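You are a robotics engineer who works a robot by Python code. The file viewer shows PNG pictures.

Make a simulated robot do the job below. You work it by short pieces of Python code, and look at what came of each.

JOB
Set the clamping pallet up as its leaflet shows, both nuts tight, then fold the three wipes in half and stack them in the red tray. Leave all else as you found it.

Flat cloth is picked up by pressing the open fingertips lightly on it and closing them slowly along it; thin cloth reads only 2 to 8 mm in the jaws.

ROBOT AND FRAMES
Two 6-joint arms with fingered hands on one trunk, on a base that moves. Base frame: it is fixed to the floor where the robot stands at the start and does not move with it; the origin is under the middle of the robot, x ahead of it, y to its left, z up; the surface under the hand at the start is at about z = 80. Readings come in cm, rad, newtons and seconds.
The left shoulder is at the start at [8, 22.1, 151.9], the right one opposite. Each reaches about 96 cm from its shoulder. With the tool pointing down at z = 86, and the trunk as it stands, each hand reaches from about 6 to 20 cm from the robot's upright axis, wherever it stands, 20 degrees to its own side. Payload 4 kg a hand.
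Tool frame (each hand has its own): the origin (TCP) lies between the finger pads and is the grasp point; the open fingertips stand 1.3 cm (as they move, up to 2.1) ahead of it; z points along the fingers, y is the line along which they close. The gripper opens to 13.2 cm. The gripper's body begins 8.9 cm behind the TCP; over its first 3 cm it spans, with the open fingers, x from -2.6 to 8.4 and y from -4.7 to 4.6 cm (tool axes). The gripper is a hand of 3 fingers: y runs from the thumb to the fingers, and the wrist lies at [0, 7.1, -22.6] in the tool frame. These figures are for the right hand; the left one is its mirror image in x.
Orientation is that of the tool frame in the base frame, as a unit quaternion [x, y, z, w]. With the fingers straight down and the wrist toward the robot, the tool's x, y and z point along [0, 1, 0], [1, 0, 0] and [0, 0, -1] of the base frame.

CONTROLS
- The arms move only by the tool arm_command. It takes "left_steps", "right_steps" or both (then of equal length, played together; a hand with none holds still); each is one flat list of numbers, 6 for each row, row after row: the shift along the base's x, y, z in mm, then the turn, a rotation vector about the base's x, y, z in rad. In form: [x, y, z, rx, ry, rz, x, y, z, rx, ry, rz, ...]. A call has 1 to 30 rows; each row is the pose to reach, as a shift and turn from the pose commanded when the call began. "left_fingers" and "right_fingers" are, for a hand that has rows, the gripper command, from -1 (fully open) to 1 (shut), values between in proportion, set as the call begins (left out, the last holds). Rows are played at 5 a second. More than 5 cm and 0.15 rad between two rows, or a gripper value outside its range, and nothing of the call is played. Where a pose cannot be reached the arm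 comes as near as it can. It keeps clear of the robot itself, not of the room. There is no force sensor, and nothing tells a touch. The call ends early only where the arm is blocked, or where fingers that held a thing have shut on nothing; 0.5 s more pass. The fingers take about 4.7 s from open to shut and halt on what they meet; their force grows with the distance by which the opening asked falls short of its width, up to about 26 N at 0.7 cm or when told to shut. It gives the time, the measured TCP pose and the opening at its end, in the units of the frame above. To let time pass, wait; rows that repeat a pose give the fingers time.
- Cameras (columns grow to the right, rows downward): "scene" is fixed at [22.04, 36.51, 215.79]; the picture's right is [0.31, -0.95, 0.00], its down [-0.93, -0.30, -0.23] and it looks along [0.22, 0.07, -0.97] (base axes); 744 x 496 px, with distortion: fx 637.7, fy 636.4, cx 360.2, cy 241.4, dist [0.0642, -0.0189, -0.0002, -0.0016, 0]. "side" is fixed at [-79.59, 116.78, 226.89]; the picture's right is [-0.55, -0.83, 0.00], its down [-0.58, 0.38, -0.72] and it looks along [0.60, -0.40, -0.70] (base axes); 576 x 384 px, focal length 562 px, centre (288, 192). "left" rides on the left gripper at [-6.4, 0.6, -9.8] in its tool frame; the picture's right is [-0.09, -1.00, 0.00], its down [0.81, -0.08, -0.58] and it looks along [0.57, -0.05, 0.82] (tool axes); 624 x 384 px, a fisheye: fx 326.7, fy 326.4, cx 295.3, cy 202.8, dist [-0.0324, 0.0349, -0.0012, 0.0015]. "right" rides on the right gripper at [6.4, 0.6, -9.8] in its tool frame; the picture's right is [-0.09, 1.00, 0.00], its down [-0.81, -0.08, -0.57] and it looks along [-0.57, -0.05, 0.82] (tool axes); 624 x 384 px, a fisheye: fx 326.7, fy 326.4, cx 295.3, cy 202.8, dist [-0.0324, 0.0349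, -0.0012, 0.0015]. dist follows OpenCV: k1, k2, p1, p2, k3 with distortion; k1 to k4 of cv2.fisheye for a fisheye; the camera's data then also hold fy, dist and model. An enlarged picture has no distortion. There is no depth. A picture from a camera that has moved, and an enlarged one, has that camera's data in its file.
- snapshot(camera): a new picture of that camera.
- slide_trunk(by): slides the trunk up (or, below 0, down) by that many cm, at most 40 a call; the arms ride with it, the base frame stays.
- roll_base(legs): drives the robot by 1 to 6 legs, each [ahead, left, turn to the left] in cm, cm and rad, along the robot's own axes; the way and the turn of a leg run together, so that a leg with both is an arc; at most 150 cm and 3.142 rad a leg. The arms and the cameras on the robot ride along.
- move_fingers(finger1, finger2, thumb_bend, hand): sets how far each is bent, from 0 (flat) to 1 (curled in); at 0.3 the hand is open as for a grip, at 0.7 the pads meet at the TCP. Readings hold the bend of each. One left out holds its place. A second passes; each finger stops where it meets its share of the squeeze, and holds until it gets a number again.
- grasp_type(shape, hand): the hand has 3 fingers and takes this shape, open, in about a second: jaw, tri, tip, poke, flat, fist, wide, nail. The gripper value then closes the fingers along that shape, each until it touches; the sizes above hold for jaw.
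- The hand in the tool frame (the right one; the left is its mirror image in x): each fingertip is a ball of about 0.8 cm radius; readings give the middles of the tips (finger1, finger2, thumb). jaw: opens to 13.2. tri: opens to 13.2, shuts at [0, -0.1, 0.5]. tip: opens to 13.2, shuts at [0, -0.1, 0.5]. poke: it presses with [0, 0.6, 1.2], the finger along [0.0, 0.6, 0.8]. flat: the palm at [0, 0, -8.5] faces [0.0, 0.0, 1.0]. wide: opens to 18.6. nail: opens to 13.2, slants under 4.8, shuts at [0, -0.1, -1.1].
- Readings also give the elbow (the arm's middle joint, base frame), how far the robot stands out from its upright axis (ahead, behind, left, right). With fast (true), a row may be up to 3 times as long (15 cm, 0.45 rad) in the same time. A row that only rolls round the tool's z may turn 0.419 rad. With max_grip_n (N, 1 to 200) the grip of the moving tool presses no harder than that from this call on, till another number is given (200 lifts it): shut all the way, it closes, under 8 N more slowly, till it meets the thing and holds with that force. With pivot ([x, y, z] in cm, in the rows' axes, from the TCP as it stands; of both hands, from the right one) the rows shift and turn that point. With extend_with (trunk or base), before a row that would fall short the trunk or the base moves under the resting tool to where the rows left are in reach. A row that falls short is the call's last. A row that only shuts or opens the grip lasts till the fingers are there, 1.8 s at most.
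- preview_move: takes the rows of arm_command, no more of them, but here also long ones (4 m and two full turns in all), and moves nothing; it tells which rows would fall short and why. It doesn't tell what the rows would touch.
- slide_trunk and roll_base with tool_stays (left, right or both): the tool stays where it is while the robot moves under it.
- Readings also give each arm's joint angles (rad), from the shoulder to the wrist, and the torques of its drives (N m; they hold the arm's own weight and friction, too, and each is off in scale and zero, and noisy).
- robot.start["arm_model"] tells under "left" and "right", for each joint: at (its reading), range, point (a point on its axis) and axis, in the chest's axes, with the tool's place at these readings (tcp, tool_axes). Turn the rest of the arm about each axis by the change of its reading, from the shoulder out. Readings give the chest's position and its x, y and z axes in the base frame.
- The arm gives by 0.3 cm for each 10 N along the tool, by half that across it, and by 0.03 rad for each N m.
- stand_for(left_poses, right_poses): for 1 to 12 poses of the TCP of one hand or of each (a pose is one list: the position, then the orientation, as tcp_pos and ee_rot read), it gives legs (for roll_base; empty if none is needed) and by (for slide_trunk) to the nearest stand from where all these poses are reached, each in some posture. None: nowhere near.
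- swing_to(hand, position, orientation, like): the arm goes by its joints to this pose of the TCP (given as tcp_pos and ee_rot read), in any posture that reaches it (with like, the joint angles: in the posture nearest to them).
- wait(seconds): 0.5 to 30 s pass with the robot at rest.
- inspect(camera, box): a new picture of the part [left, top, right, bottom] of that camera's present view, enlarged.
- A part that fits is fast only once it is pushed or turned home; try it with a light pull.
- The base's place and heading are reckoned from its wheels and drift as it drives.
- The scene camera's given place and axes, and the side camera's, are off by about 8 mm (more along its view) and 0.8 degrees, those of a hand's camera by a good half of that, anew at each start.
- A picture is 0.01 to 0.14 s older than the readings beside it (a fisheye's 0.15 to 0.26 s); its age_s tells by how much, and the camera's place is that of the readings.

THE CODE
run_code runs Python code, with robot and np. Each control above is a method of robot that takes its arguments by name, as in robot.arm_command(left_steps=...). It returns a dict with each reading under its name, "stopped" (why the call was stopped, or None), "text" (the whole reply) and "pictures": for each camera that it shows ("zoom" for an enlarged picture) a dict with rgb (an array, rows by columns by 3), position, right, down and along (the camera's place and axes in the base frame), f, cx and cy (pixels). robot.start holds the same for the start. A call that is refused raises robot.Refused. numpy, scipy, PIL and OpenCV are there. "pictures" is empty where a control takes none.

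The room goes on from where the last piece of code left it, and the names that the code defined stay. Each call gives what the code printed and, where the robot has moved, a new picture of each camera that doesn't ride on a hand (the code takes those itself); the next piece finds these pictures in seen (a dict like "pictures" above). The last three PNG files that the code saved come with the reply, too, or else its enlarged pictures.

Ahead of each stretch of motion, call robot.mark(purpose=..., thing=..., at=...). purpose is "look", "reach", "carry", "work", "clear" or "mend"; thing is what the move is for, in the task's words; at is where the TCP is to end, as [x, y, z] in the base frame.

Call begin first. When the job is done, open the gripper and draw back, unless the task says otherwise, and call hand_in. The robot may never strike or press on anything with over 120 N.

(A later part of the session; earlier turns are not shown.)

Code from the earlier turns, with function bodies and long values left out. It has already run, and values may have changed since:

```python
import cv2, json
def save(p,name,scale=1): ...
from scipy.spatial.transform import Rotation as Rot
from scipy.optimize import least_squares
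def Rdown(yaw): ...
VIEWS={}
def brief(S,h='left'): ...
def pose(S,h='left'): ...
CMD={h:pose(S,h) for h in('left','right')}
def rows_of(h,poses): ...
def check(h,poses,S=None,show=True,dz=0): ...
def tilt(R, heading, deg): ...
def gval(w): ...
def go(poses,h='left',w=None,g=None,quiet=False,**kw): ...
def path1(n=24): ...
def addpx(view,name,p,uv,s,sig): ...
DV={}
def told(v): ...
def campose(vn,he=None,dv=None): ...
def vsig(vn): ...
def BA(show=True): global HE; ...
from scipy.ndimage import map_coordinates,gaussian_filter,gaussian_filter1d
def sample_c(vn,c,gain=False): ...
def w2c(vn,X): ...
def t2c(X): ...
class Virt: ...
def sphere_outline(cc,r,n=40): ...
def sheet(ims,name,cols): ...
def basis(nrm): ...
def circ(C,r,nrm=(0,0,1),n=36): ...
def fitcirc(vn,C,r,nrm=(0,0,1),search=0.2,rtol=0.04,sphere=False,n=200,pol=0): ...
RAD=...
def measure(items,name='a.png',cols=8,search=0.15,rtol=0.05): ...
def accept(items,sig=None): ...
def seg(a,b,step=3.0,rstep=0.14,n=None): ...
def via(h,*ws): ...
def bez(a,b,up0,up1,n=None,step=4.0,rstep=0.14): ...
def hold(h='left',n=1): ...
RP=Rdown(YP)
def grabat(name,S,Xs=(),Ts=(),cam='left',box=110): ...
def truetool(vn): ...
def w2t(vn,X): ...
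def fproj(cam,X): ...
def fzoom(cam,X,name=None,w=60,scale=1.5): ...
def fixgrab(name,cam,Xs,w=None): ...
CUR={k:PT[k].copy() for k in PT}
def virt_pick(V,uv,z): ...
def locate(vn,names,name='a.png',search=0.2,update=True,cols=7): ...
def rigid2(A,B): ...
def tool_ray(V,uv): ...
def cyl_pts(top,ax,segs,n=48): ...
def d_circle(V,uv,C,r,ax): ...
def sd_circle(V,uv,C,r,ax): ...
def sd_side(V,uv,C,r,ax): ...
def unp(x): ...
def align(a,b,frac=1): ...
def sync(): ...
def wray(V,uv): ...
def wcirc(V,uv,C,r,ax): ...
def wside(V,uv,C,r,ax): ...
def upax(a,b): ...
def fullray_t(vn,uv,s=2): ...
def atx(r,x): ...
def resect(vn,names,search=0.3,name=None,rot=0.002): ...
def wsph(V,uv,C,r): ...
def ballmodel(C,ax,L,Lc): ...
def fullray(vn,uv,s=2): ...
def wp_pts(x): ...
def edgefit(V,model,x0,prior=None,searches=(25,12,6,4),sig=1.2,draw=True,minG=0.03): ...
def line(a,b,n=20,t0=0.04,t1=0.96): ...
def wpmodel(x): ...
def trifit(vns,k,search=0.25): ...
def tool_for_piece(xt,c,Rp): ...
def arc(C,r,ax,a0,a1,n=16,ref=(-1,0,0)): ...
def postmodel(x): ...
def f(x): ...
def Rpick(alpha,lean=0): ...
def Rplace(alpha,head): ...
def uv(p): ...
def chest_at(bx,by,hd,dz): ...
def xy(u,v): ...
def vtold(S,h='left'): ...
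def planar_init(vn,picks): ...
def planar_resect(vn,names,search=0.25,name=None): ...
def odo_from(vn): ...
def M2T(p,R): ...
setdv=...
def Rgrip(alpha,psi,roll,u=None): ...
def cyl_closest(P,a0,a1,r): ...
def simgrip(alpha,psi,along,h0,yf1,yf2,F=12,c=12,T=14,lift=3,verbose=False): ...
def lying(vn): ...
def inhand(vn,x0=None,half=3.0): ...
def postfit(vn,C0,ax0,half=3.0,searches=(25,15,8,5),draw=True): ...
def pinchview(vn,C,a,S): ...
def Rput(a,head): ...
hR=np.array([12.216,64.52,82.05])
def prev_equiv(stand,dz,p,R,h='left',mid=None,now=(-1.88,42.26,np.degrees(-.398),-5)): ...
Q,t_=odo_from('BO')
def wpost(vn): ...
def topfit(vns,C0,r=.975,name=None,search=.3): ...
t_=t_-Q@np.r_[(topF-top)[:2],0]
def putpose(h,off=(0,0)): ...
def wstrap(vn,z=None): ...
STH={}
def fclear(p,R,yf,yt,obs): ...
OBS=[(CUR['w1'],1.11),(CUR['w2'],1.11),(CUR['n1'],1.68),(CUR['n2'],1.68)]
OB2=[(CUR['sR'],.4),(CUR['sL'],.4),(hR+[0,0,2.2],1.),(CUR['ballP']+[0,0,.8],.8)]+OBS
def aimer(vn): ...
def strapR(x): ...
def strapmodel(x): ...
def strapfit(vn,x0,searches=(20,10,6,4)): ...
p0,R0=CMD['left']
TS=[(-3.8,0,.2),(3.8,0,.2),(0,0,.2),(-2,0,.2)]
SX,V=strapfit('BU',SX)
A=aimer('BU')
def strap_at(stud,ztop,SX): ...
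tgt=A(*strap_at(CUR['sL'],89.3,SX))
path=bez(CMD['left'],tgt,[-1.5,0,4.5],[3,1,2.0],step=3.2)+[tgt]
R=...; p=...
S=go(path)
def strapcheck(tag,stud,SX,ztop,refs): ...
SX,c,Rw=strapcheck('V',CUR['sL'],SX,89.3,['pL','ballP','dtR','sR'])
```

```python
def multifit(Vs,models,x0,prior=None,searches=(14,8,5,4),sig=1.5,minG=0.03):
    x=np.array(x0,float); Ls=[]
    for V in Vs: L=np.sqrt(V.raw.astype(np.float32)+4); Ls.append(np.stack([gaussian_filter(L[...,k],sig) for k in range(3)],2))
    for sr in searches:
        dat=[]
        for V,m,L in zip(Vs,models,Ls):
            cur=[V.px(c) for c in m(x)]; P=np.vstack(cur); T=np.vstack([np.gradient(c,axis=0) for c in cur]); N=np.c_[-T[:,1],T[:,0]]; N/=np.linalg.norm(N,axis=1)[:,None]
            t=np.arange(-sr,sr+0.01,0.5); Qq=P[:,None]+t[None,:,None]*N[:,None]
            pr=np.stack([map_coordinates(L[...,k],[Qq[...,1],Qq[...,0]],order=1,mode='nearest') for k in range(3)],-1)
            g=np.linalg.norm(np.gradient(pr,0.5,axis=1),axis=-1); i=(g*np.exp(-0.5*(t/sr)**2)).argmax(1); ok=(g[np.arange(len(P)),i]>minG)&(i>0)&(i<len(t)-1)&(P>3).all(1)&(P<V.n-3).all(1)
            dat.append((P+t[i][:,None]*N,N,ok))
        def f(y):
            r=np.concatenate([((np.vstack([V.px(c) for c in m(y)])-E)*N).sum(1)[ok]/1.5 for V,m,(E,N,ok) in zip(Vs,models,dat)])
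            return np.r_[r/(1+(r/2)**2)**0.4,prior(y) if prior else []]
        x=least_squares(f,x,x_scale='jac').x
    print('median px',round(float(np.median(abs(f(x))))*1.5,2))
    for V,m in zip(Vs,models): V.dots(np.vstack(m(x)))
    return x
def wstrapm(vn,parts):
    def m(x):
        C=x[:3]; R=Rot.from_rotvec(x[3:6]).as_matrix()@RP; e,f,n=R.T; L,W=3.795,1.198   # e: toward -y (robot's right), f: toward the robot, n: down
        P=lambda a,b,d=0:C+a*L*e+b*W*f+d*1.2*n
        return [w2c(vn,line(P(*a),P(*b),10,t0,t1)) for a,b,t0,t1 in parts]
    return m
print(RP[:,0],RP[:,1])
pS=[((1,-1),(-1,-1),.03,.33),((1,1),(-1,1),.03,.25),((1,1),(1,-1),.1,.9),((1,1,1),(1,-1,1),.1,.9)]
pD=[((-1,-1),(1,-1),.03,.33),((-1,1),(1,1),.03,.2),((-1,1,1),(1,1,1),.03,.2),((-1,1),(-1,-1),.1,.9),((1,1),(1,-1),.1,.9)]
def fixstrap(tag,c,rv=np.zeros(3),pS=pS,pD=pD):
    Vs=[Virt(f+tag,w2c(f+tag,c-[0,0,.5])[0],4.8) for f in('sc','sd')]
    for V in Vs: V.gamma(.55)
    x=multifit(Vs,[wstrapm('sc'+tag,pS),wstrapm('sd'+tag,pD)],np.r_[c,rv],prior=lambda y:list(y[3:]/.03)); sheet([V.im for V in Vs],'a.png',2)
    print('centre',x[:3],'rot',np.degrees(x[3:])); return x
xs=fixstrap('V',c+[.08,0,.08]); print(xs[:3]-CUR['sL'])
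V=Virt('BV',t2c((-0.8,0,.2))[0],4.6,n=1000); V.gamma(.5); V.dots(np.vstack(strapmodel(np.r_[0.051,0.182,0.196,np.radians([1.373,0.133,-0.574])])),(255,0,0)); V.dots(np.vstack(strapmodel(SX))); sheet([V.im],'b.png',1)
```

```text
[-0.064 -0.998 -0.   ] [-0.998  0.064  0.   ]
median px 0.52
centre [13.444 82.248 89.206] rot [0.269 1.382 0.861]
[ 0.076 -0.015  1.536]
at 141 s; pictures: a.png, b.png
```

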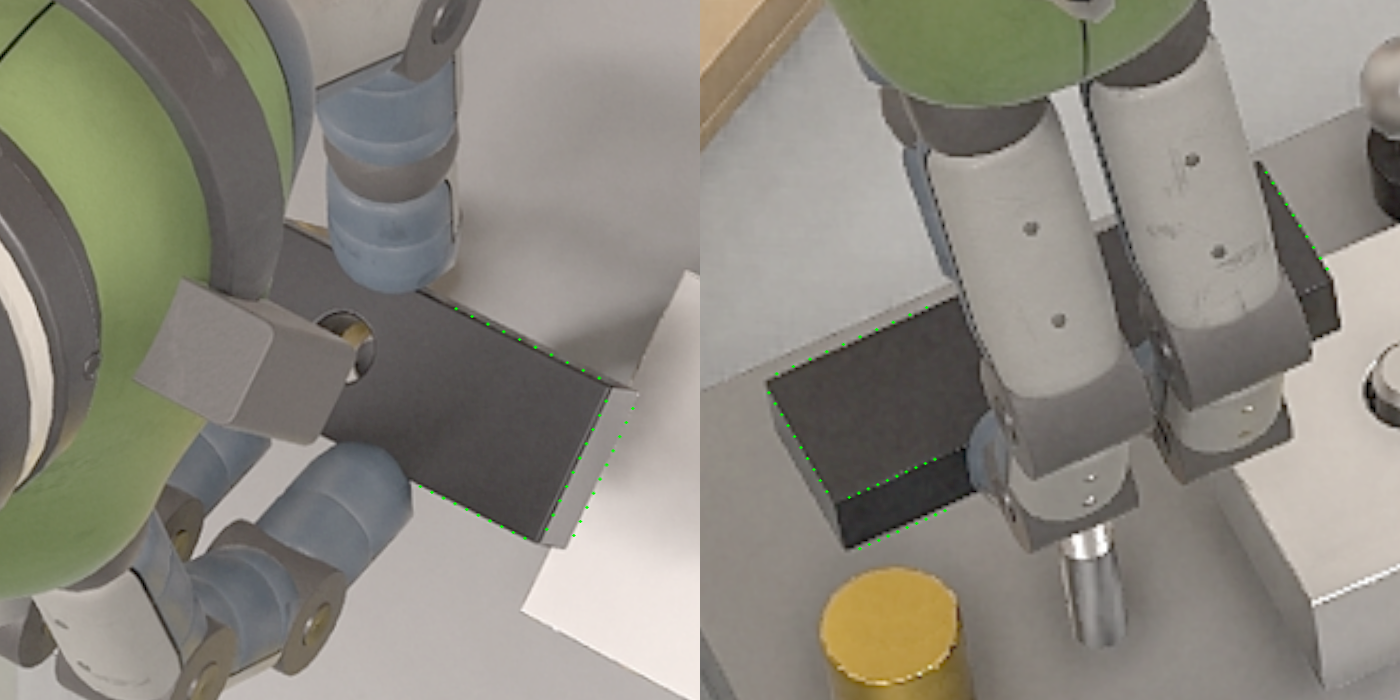

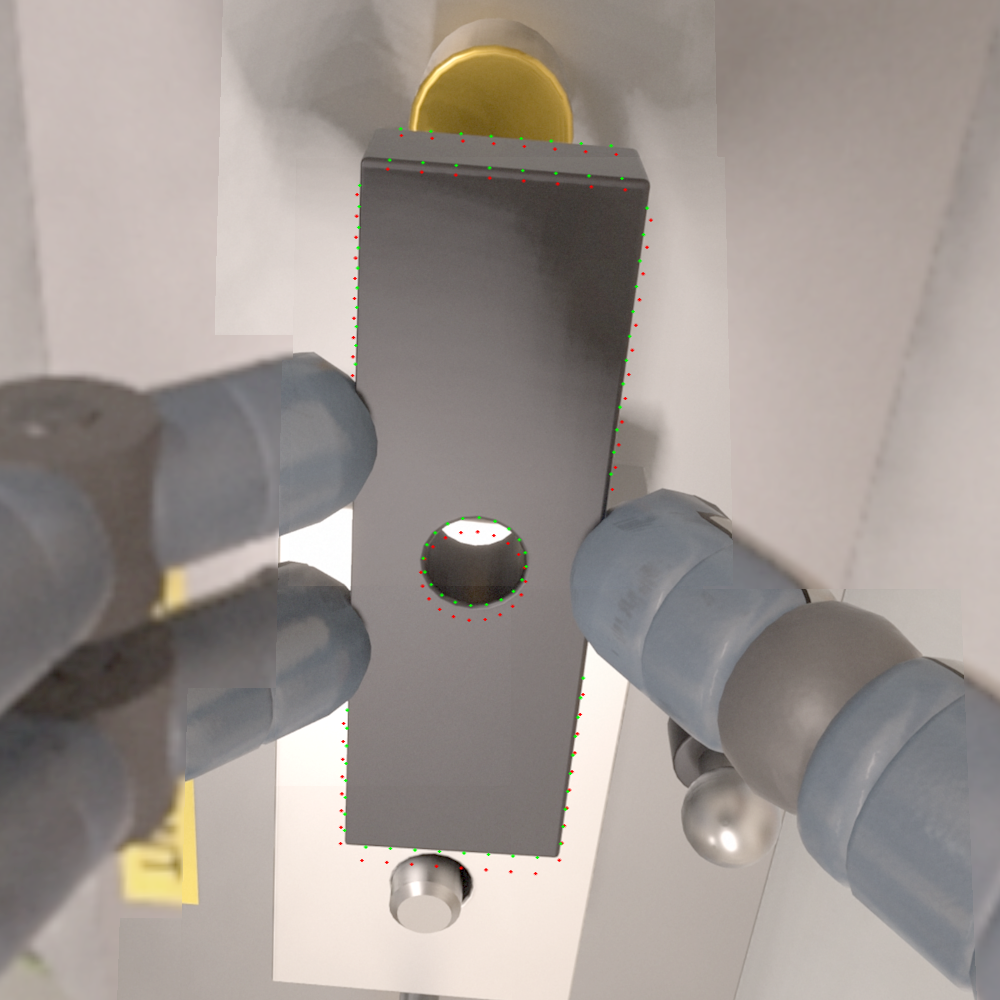

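```python
p0,R0=CMD['left']; dR=Rot.from_rotvec(-xs[3:]*[0,0.7,0.8]).as_matrix(); R1=dR@R0
path=[(p0+[-0.065,0.012,z],R1) for z in (-0.35,-0.9,-1.8,-2.7,-3.35,-3.7)]
robot.mark(purpose='carry',thing='first black strap',at=[float(a) for a in path[-1][0]])
S=go(path)
SX,c,Rw=strapcheck('W',CUR['sL'],SX,0,['pL','ballP','dtR','sR'])
```

```text
t 142.9 stop None pos [13.96 82.22 85.88] dp [ 0.008  0.062 -0.095] dR [-0.002 -0.     0.006] w 2.15 chestz 146.81
   q [1.595, 0.175, 0.0, 1.452, 0.67, -1.436, 1.827] tq [1.03, 18.72, -1.32, 8.19, 0.35, 0.13, -0.04] tips [[-1.14, 2.0, 0.48], [1.14, 1.91, 0.49], [0.0, -1.71, 0.23]]
grab BW 0.6 s
edges 82 / 84 median px 0.49
strap in hand [0.042 0.128 0.492] rot deg [-0.031  0.829 -1.12 ]
hand: centre [13.313 82.275 85.382] off [-0.055  0.012] rot [-1.027  0.551  0.252]
scW [0.019 0.055 0.   ] r 0.453
sdW [0.165 0.112 0.   ] r 0.455
at 143 s; pictures: scene, side, a.png
```

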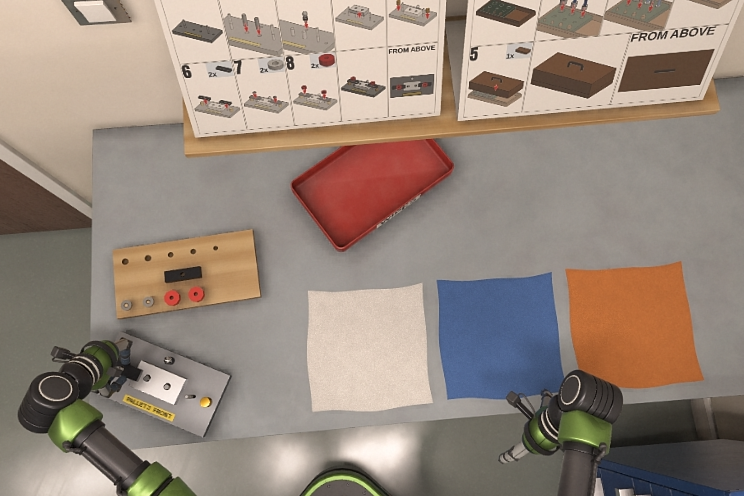

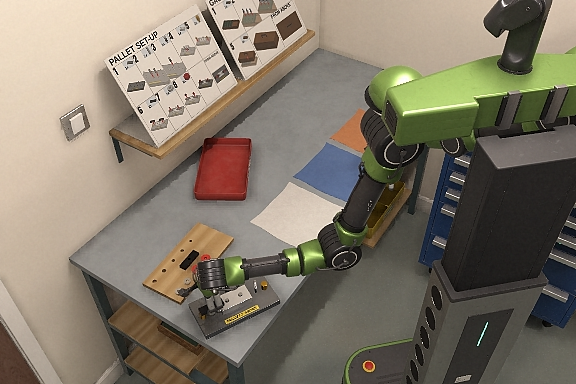

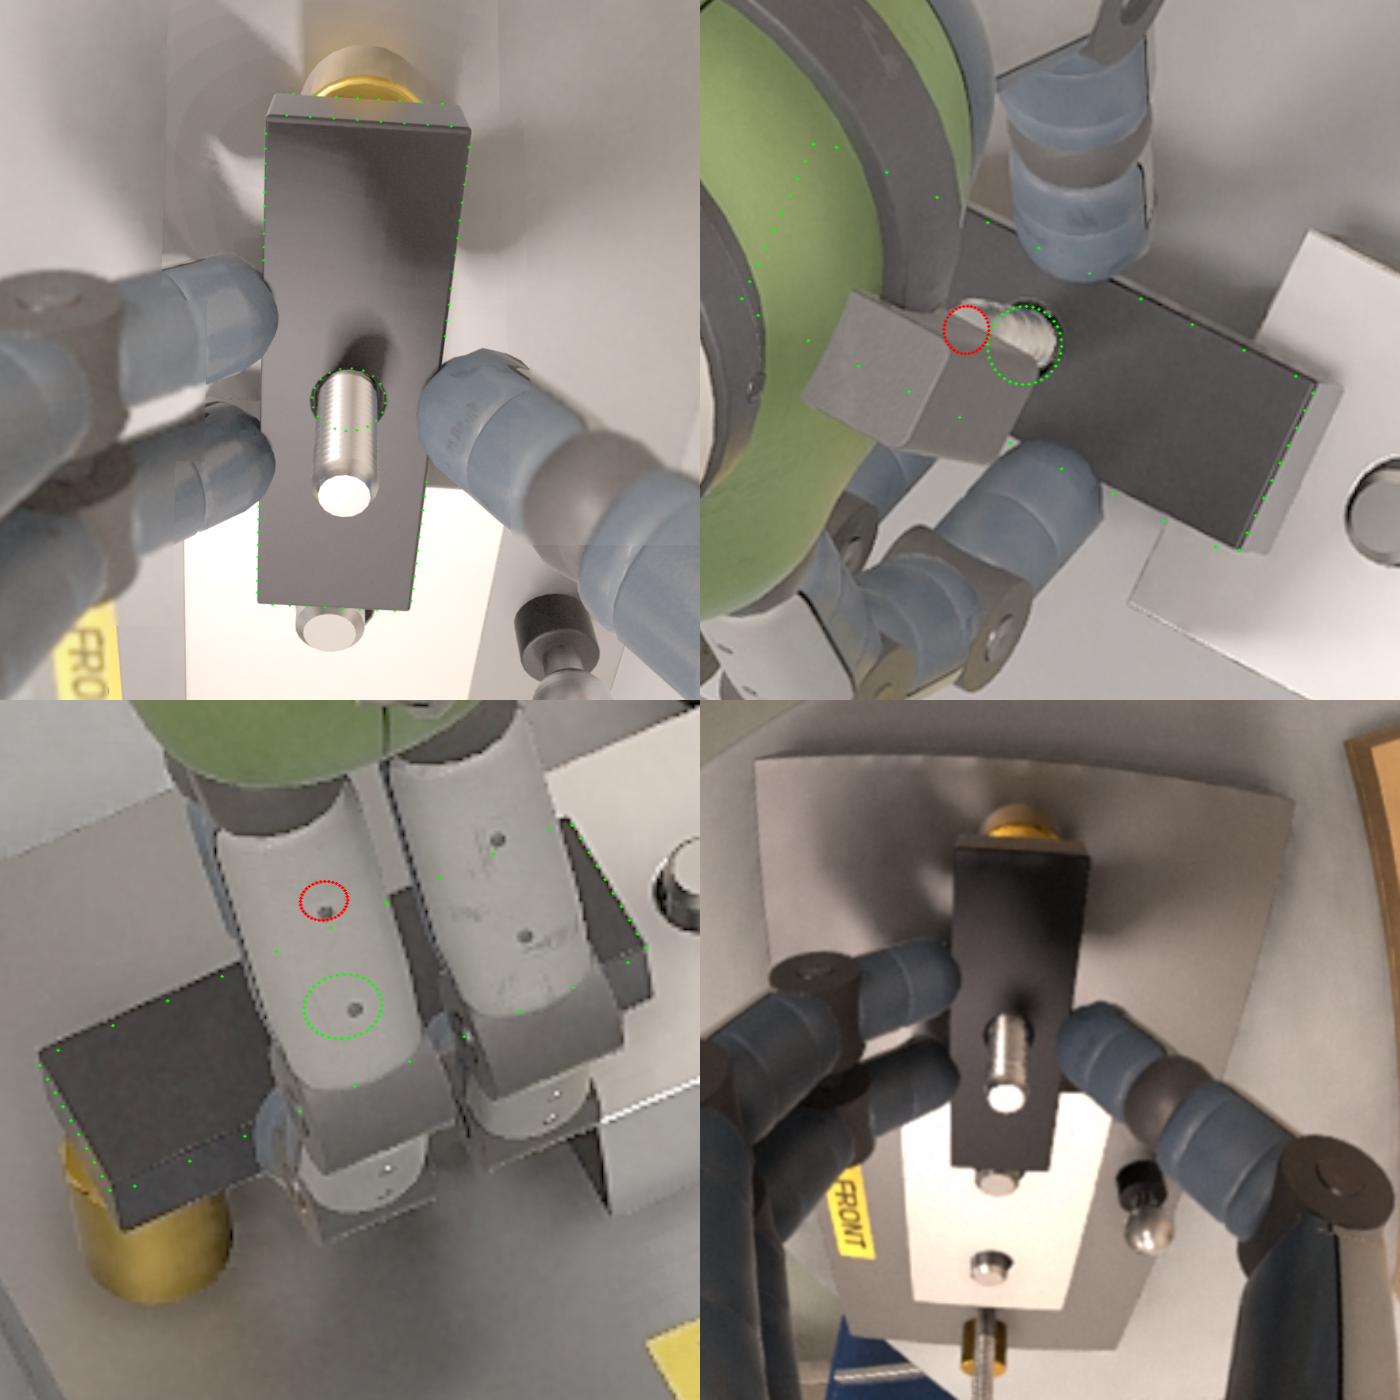

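```python
robot.mark(purpose='clear',thing='first black strap',at=[float(a) for a in CMD['left'][0]+[0,0,3.5]])
A=aimer('BW'); p0,R0=CMD['left']
Rs=Rdown(STH['st2']+90); c2=np.r_[CUR['st2'][:2],0]
pre=A(c2-Rs[:,1]*0.3+[0,0,84.7],Rs)
S=go([(p0+[0,0,-0.03],R0),(p0,R0),(p0+[0,0,0.9],R0),(p0+[0,0,2.4],R0)],w=3.25)
up=CMD['left']
path=bez(up,pre,[1.5,0,5],[-2.5,0,4],step=3.4)+[pre]
for p,R in path: print(p,min(fclear(Q.T@(p-t_),Q.T@R,2.4,2.5,OB2)))
robot.mark(purpose='reach',thing='second black strap',at=[float(a) for a in pre[0]])
S=go(path)
grabat('BX',S,Xs=[CUR[k] for k in('st2','w2','n1','n2','bh4','bh5','bh3')]); setdv('BX')
planar_resect('BX',['st2','bh3','bh4','bh5','n1'],name='a.png'); print(truetool('BX')[0]); save(VIEWS['BX']['full'],'b.png',2); fzoom('scene',CUR['sL'],'c.png',w=90)
```

```text
t 144.8 stop None pos [13.96 82.17 88.29] dp [ 0.008  0.012 -0.085] dR [ 0.    -0.     0.006] w 3.33 chestz 146.81
   q [1.593, 0.171, 0.0, 1.524, 0.665, -1.491, 1.871] tq [1.06, 19.02, -1.37, 7.96, 0.25, 0.02, 0.03] tips [[-1.19, 2.47, 0.54], [1.13, 2.42, 0.51], [-0.04, -2.5, 0.39]]
[14.432 82.118 89.218] 1.21
[15.526 81.963 89.969] 1.21
[17.354 81.667 90.45 ] 1.66
[19.881 81.235 90.555] 3.13
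[22.918 80.705 90.254] 5.03
[26.163 80.14  89.592] 4.84
[29.269 79.61  88.666] 3.88
[31.926 79.178 87.604] 2.81
[33.927 78.882 86.535] 1.74
[35.211 78.728 85.573] 0.93
[35.87  78.687 84.802] 0.73
[35.87  78.687 84.802] 0.73
t 147.4 stop None pos [35.97 78.67 84.65] dp [ 0.1   -0.017 -0.152] dR [ 0.    -0.001 -0.   ] w 3.33 chestz 146.81
   q [1.121, 0.389, 0.0, 1.112, 0.239, -0.829, 2.77] tq [1.18, 24.17, -1.29, 7.95, 0.09, 0.34, 0.0] tips [[-1.19, 2.47, 0.54], [1.13, 2.42, 0.51], [-0.04, -2.5, 0.39]]
grab BX 0.6 s
BX dv [-0.484  0.272  0.176] [ 0.554 -0.951  4.492] res [0.025 0.028 0.052 0.024 0.008] [0.479, 0.587, 0.589, 0.49, 0.422]
[35.393 78.856 84.8  ]
at 147 s; pictures: scene, side, a.png, b.png, c.png
```

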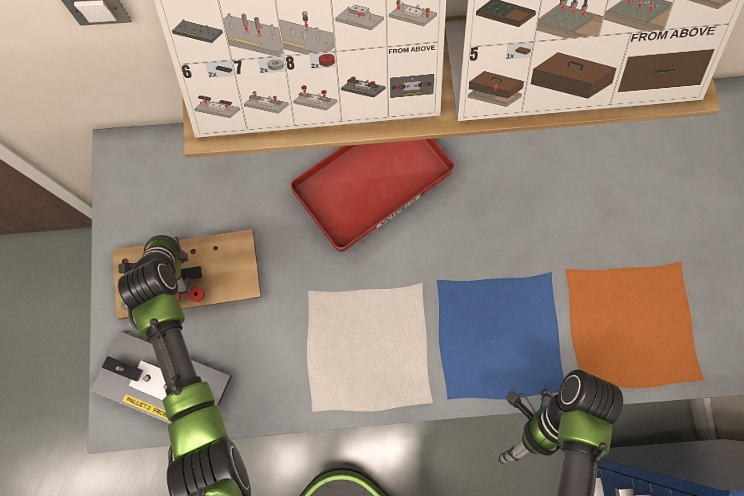

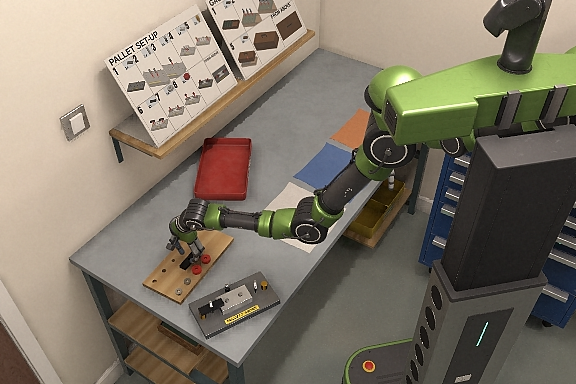

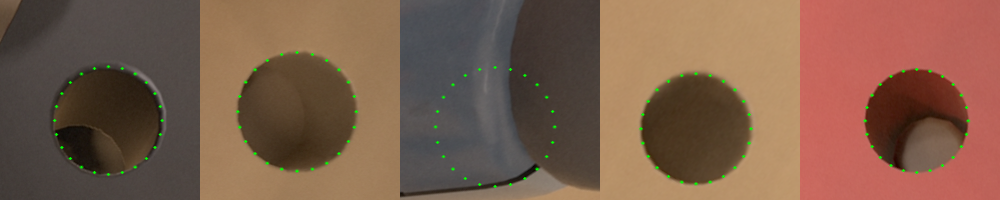

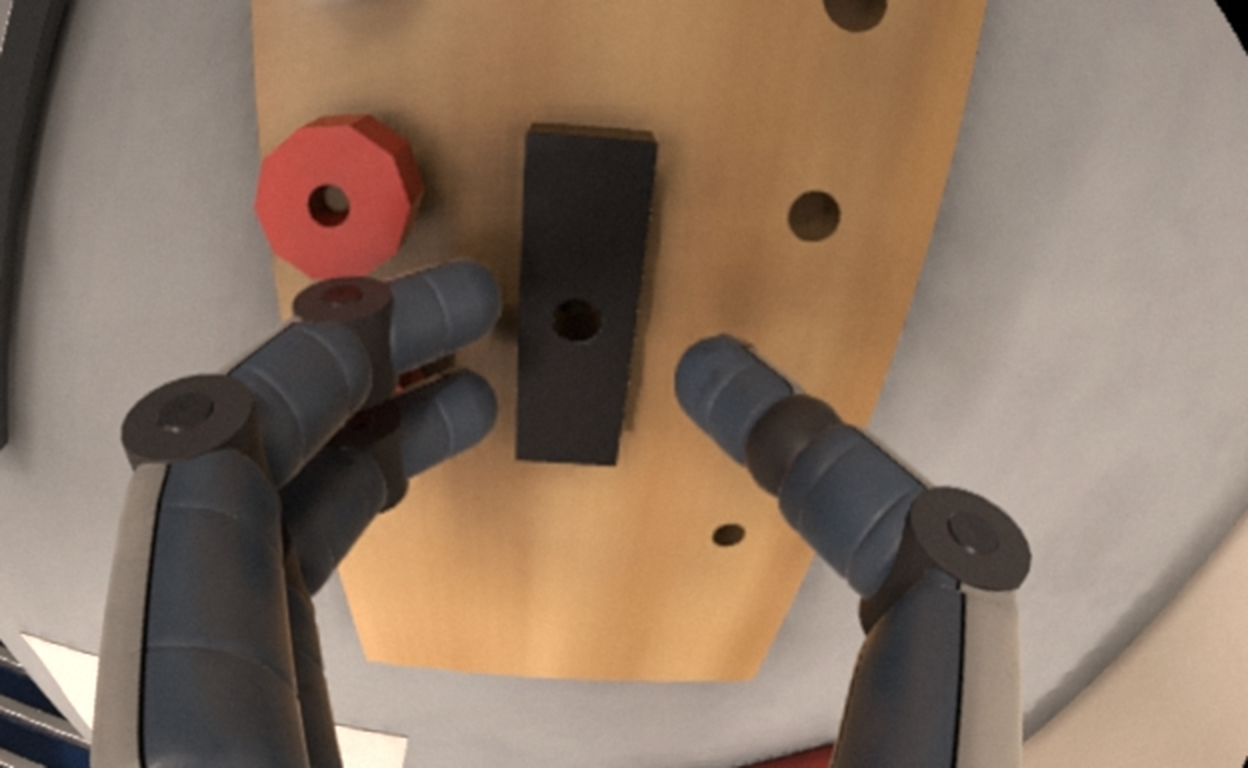

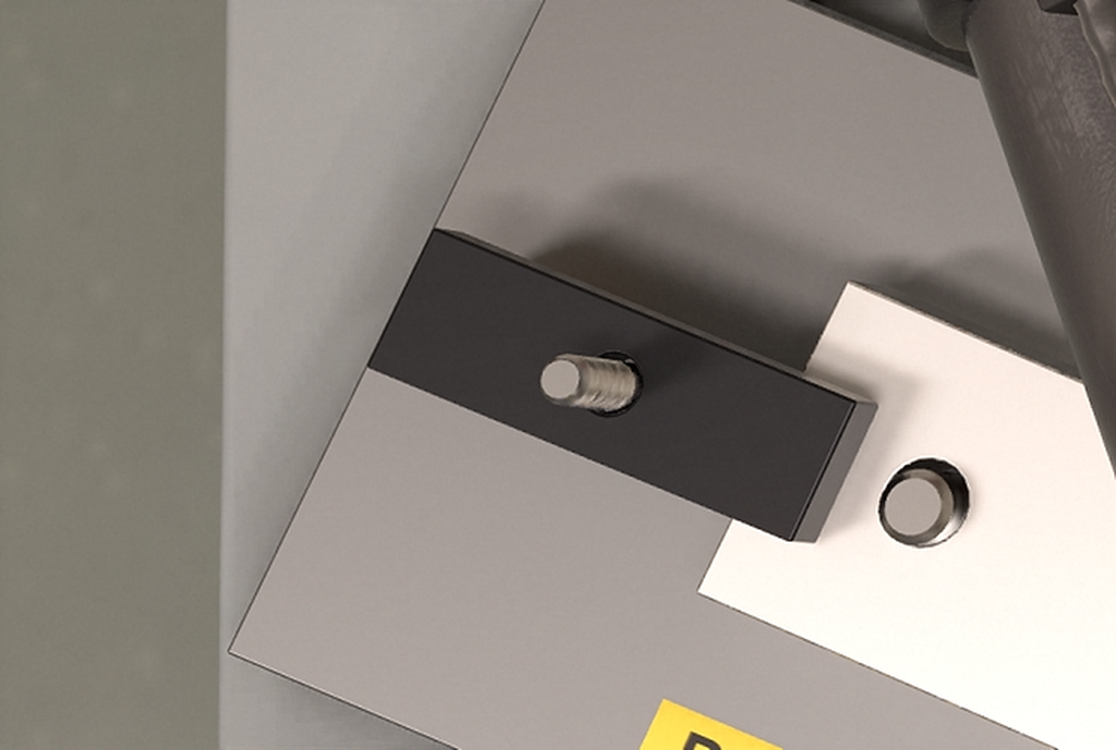

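```python
setdv('BX'); planar_resect('BX',['st2','bh3','bh5','n1']); DV['BX'][2]=0.05; print(truetool('BX')[0])
A=aimer('BX'); yf=2.45
pl=[c2-Rs[:,1]*(yf-ty)+[0,0,z] for ty,z in ((2.1,84.2),(1.95,83.83),(1.5,83.72),(1.0,83.68),(0.6,83.66),(0.55,83.64),(0.8,83.35),(0.85,83.0),(0.85,82.86))]
print([min(fclear(p,Rs,yf,2.5,OBS)) for p in pl])
path=[A(p,Rs) for p in pl]
robot.mark(purpose='reach',thing='second black strap',at=[float(a) for a in path[-1][0]])
S=go(path)
S=go(hold(n=1),g=1.0,max_grip_n=10)
grabat('BY',S,Xs=[CUR[k] for k in('n1','bh3','bh5')],Ts=TS+[(0,1.5,.5),(0,-1.5,.5)]); setdv('BY')
SX,V=strapfit('BY',np.array([0.05,0.17,0.1,0,0,0.]),searches=(30,15,8,4)); sheet([V.im],'a.png',1)
planar_resect('BY',['n1','bh3','bh5']); p,R=truetool('BY'); print(p,p+R@SX[:3]); fzoom('scene',CUR['st2'],'c.png',w=80)
```

```text
BX dv [-0.485  0.281  0.168] [ 0.507 -0.592  6.054] res [0.022 0.026 0.005 0.01 ] [0.479, 0.587, 0.49, 0.422]
[35.392 78.864 84.674]
[0.27, 0.12, 0.33, 0.6, 0.81, 0.83, 0.47, 0.24, 0.18]
t 149.7 stop None pos [37.09 79.48 83.02] dp [0.051 0.029 0.034] dR [ 0.002 -0.002 -0.001] w 3.33 chestz 146.82
   q [1.115, 0.454, 0.0, 0.962, 0.248, -0.744, 2.759] tq [0.66, 23.78, -1.21, 6.25, 0.03, 0.21, 0.04] tips [[-1.19, 2.47, 0.54], [1.13, 2.42, 0.51], [-0.04, -2.5, 0.39]]
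t 151.1 stop None pos [37.14 79.52 82.98] dp [ 0.101  0.069 -0.006] dR [ 0.003 -0.001 -0.001] w 2.28 chestz 146.81
   q [1.117, 0.454, 0.0, 0.96, 0.248, -0.744, 2.759] tq [0.93, 22.7, -1.36, 7.01, 0.08, 0.24, -0.02] tips [[-1.15, 1.94, 0.52], [1.27, 1.81, 0.45], [0.08, -1.81, 0.33]]
grab BY 0.6 s
edges 84 / 84 median px 0.53
strap in hand [0.081 0.065 0.179] rot deg [-0.261 -0.1    0.382]
BY dv [-0.37   0.297  0.023] [-0.201 -0.214 11.459] res [0.001 0.002 0.004] [0.43, 0.597, 0.495]
[36.682 79.727 82.993] [36.66  79.625 82.814]
at 151 s; pictures: scene, side, a.png, c.png
```

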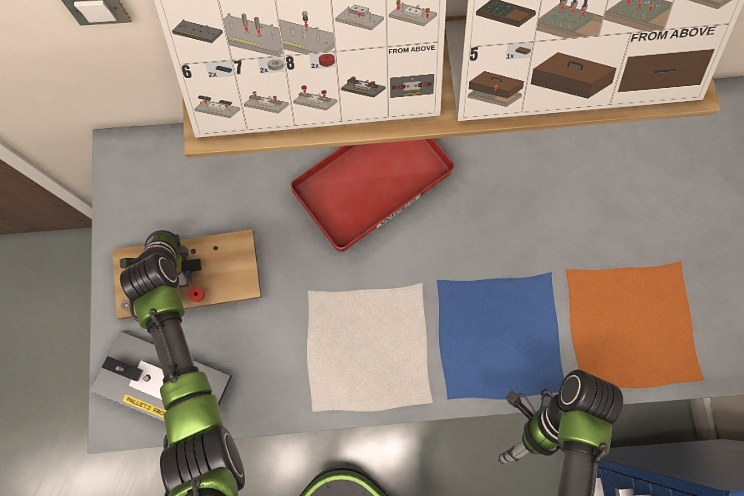

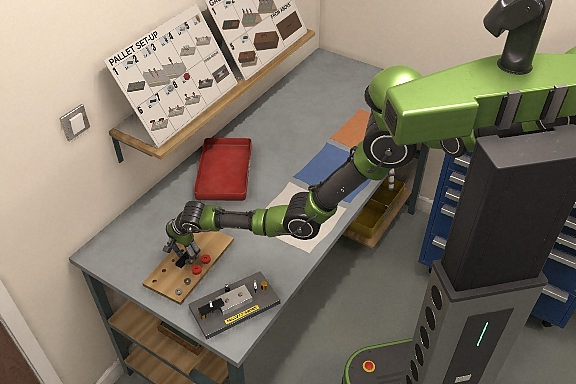

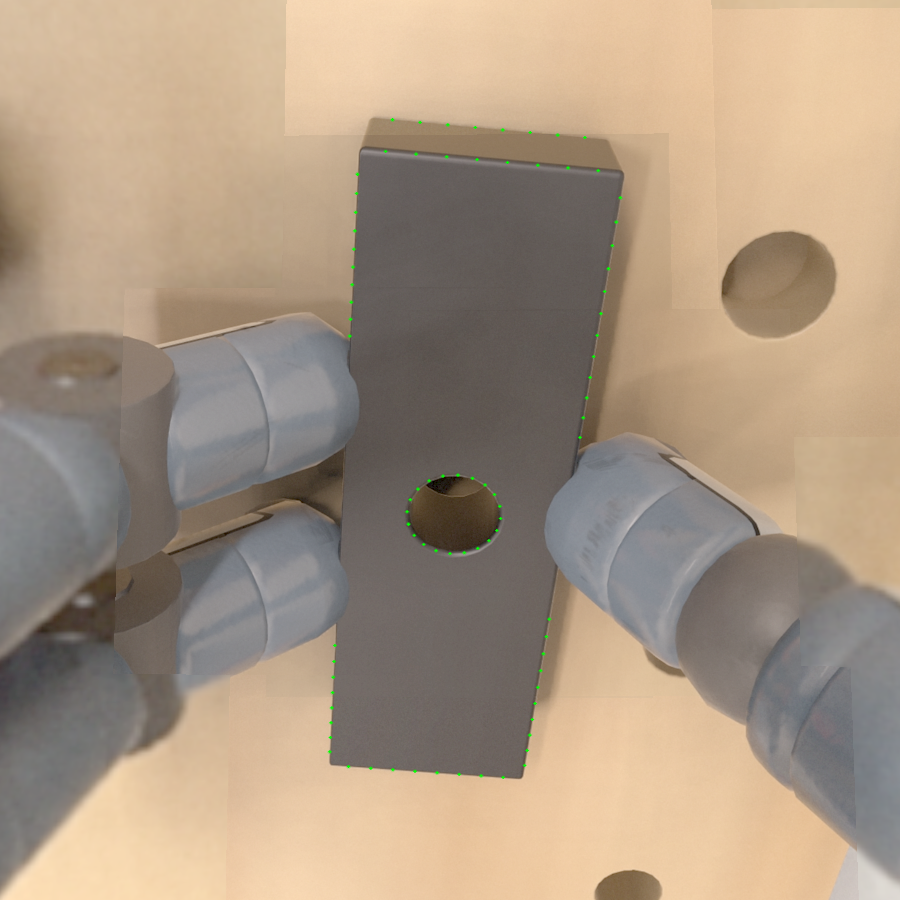

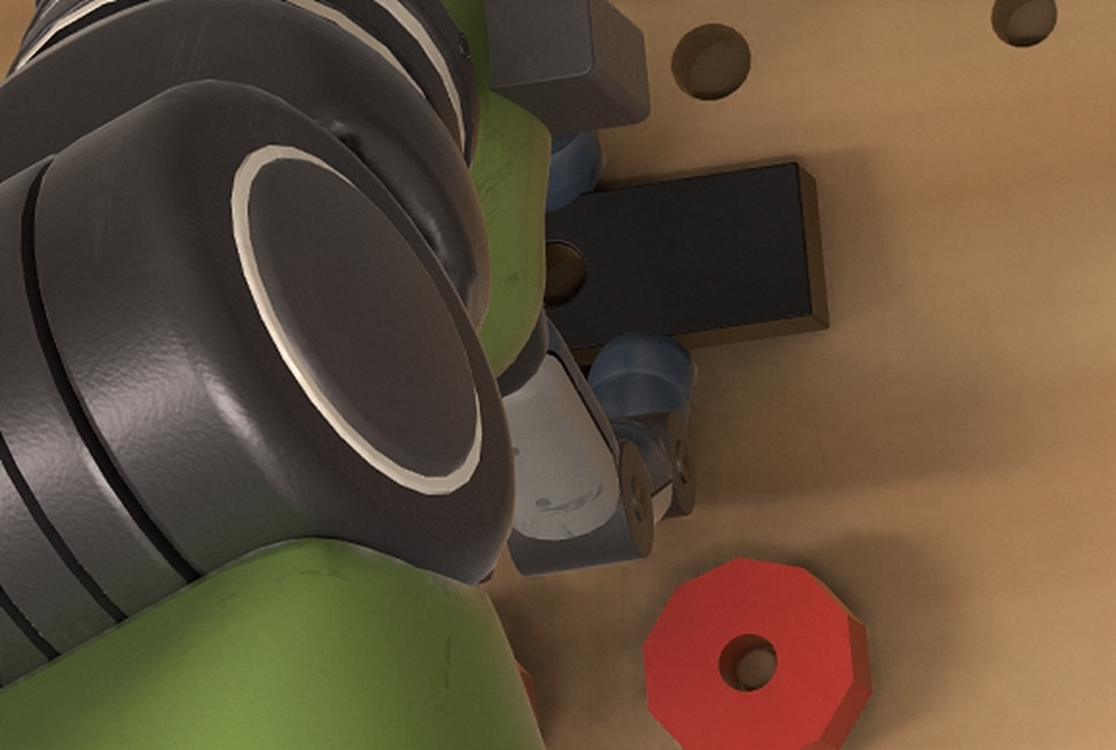

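```python
A=aimer('BY'); p0,R0=CMD['left']
tgt=A(*strap_at(CUR['sR']+[-0.05,0,0],89.25,SX))
up=(p0+[0,0,1.4],R0)
path=[(p0+[0,0,.5],R0),up]+bez(up,tgt,[-1.0,-.5,6],[4,2,1.8],step=4.0)+[tgt]
for p,R in path: print(p)
robot.mark(purpose='carry',thing='second black strap',at=[float(a) for a in tgt[0]-[0,0,3.7]])
S=go(path)
SX,c,Rw=strapcheck('Z',CUR['sR'],SX,89.3,['pR','ballP','dtR','dtL'])
```

```text
[37.039 79.451 83.486]
[37.039 79.451 84.386]
[36.631 79.252 85.473]
[35.565 78.734 86.664]
[33.687 77.824 87.813]
[31.016 76.531 88.802]
[27.739 74.945 89.556]
[24.173 73.218 90.037]
[20.688 71.528 90.248]
[17.628 70.041 90.226]
[15.233 68.873 90.031]
[13.595 68.069 89.737]
[12.649 67.6   89.425]
[12.649 67.6   89.425]
t 154.3 stop None pos [12.7  67.59 89.36] dp [ 0.051 -0.01  -0.065] dR [ 0.002 -0.004  0.004] w 2.28 chestz 146.81
   q [1.466, -0.201, 0.0, 1.96, 0.637, -1.443, 2.028] tq [0.32, 9.68, -1.34, 8.29, 0.29, 0.16, 0.02] tips [[-1.15, 1.94, 0.52], [1.27, 1.81, 0.45], [-0.01, -1.68, 0.29]]
grab BZ 0.8 s
edges 84 / 84 median px 0.49
strap in hand [0.066 0.089 0.186] rot deg [0.545 0.129 0.409]
hand: centre [12.249 67.607 89.161] off [-0.16   0.086] rot [-0.303 -0.865  0.114]
scZ [0.002 0.043 0.   ] r 0.543
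sdZ [ 0.031 -0.103  0.   ] r 0.459
at 154 s; pictures: scene, side, a.png
```

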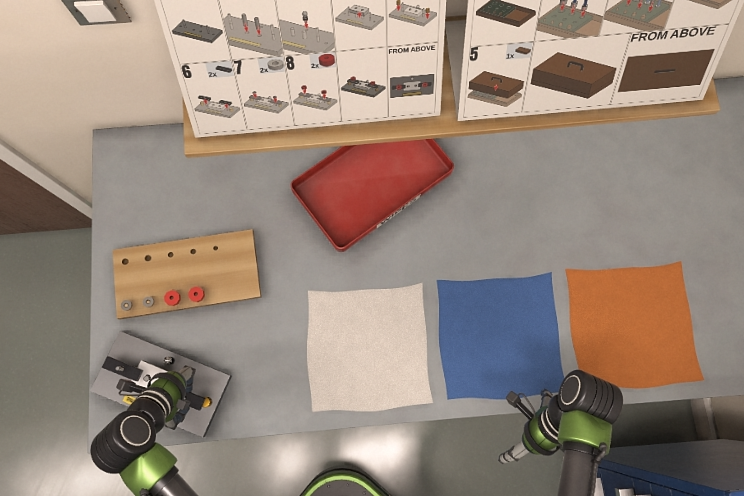

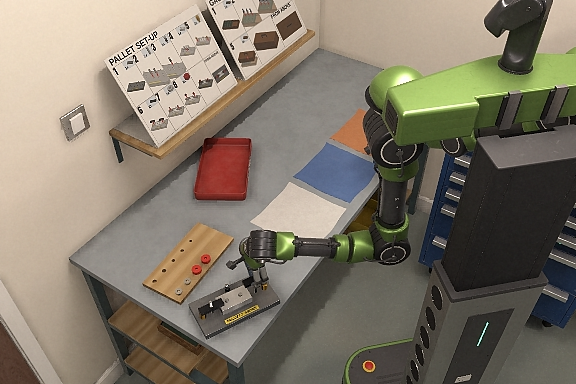

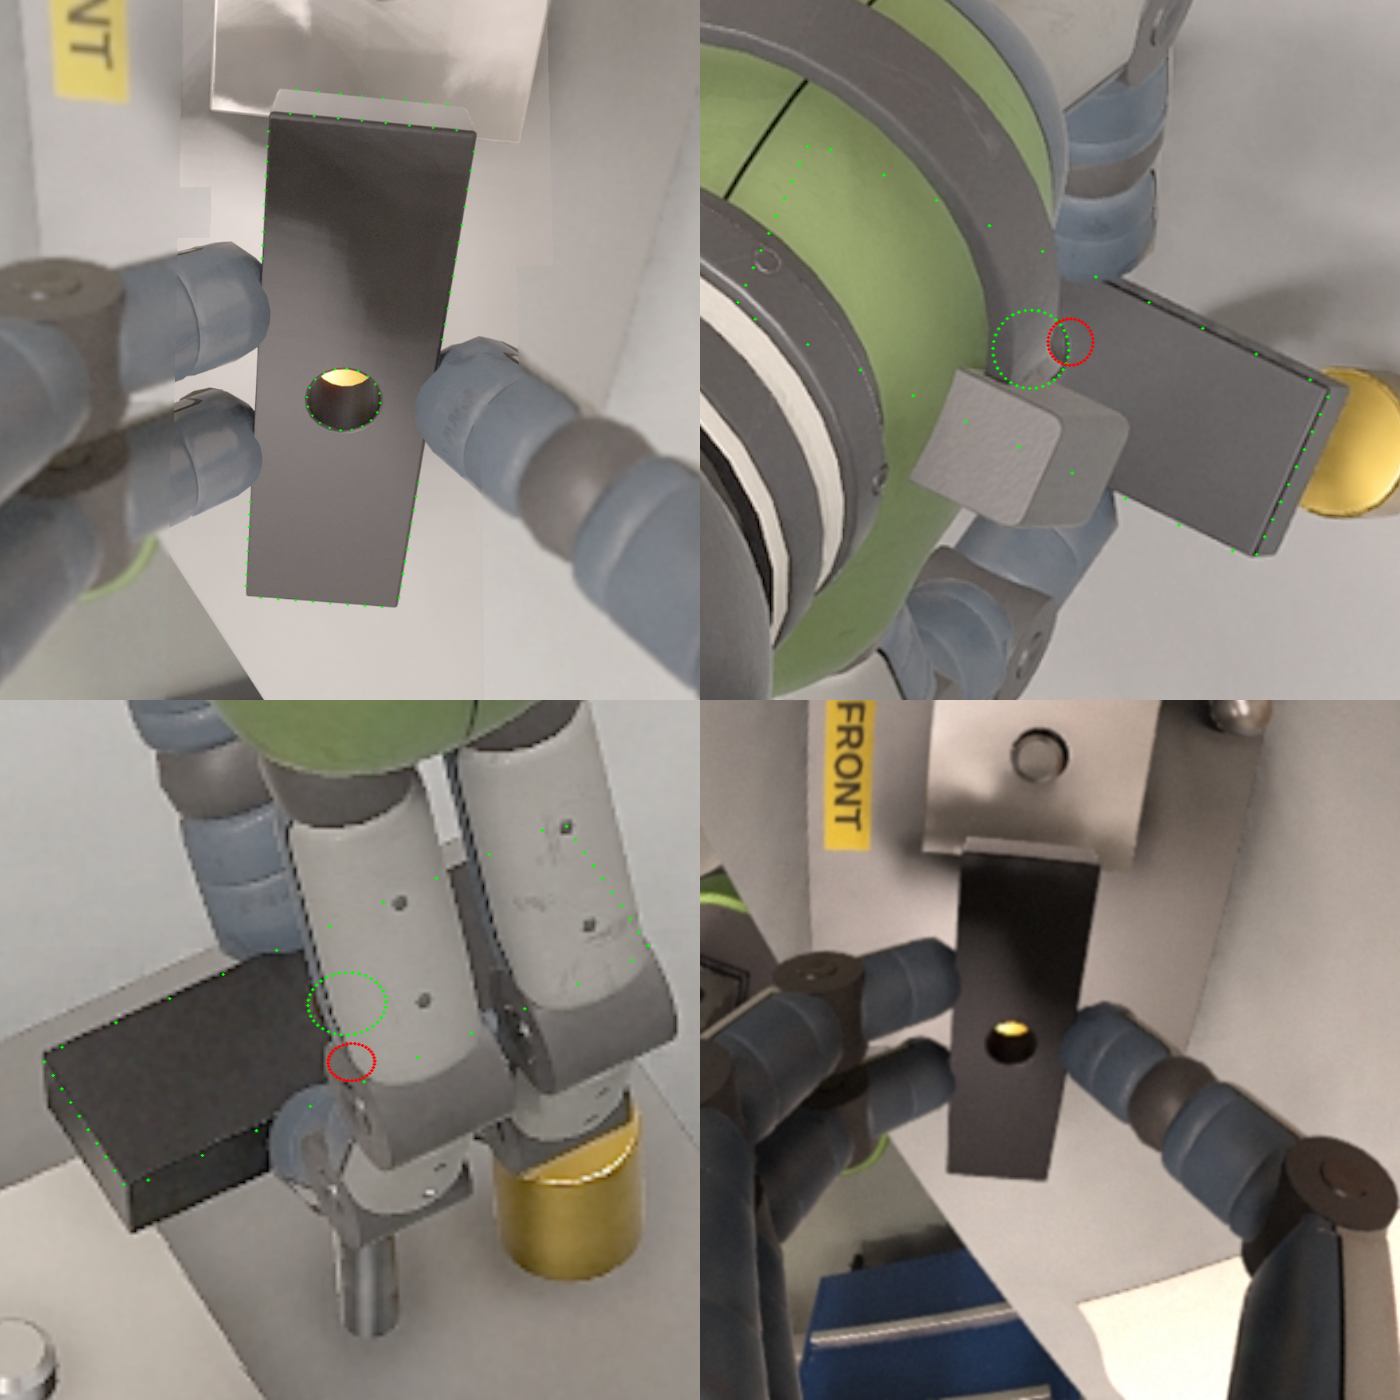

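```python
xs=fixstrap('Z',c,np.radians([-.3,-.8,.1]),pD=pD[:4]); print(xs[:3]-CUR['sR'])
planar_resect('BZ',['dtR','ballP'],name='b.png'); p,R=truetool('BZ'); print(p+R@SX[:3]-CUR['sR'])
```

```text
median px 0.48
centre [12.277 67.618 89.284] rot [-0.789  0.159  0.351]
[-0.132  0.097  1.614]
BZ dv [-0.24   0.126  0.06 ] [ 0.37  -0.328  7.935] res [0.014 0.015] [0.446, 0.801]
[-0.117  0.056  1.551]
at 154 s; pictures: a.png, b.png
```

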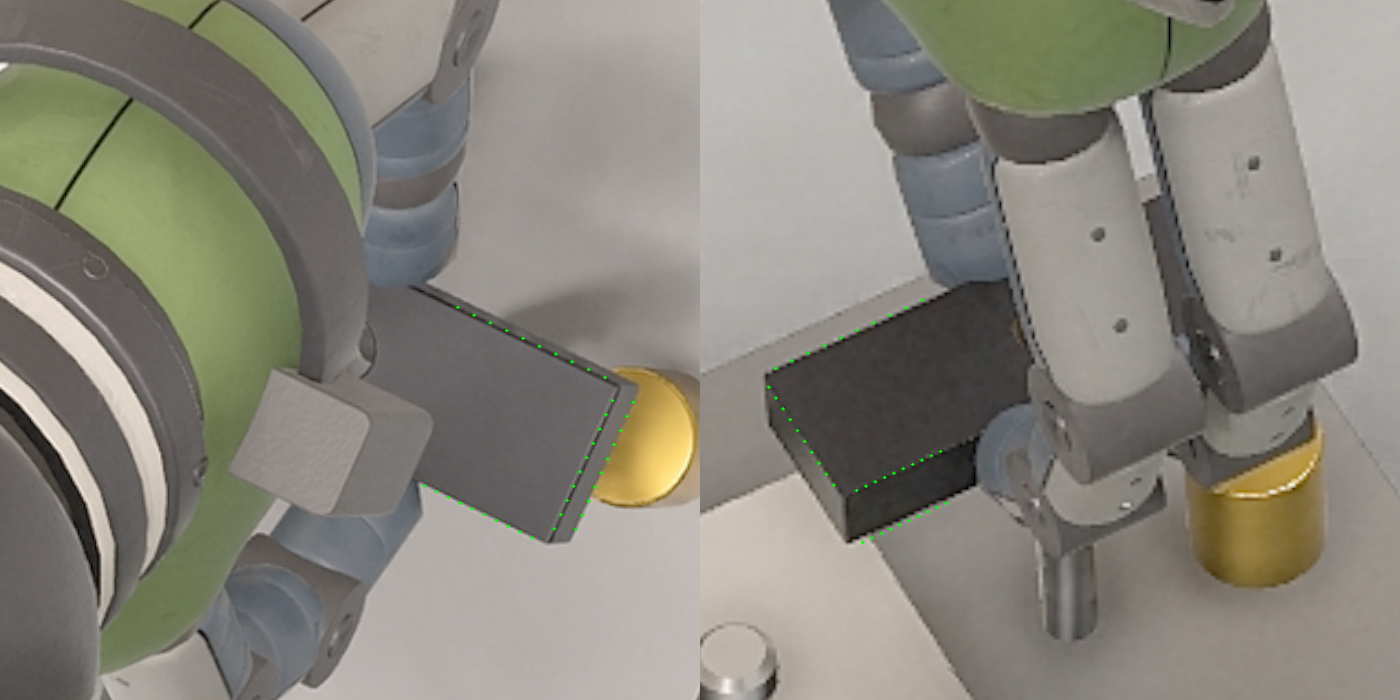

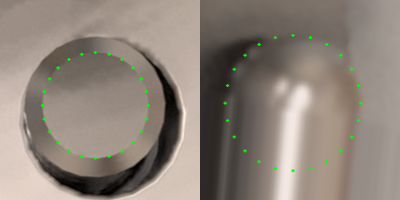

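```python
p0,R0=CMD['left']; R1=Rot.from_rotvec(np.radians([.4,.2,-.25])).as_matrix()@R0
path=[(p0+[0.125,-0.075,z],R1) for z in (-0.15,-0.5,-1.1,-2.0,-2.9,-3.5,-3.85)]
robot.mark(purpose='carry',thing='second black strap',at=[float(a) for a in path[-1][0]])
S=go(path)
def strapcheck(tag,stud,SX,refs):
    vn=tag; grabat(vn,S,Xs=[CUR[k] for k in refs],Ts=TS); setdv(vn); SX,V=strapfit(vn,SX); ims=[cv2.resize(V.im,(700,700))]
    p,R=truetool(vn); c=p+R@SX[:3]; Rw=R@strapR(SX); print('hand: centre',c,'off',c[:2]-stud[:2],'rot',np.degrees(Rot.from_matrix(Rw@RP.T).as_rotvec()))
    fixgrab('sd'+tag,'side',[c,stud]); V=Virt('sd'+tag,w2c('sd'+tag,c-[0,0,1])[0],5); V.gamma(0.55); ims.append(V.im); sheet(ims,'a.png',2); return SX,c,Rw
SX,c,Rw=strapcheck('CA',CUR['sR'],SX,['dtR'])
```

```text
t 156.0 stop None pos [12.83 67.58 85.57] dp [ 0.056  0.055 -0.005] dR [ 0.001 -0.002  0.   ] w 2.28 chestz 146.81
   q [1.457, -0.202, 0.0, 1.852, 0.642, -1.354, 1.958] tq [0.79, 8.8, -1.39, 7.84, 0.24, 0.25, -0.09] tips [[-1.15, 1.94, 0.52], [1.27, 1.81, 0.45], [-0.01, -1.68, 0.29]]
grab CA 0.6 s
edges 83 / 84 median px 0.51
strap in hand [0.058 0.09  0.179] rot deg [0.24  0.095 0.427]
hand: centre [12.36  67.621 85.386] off [-0.049  0.1  ] rot [ 0.113 -0.307 -0.39 ]
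at 156 s; pictures: scene, side, a.png
```

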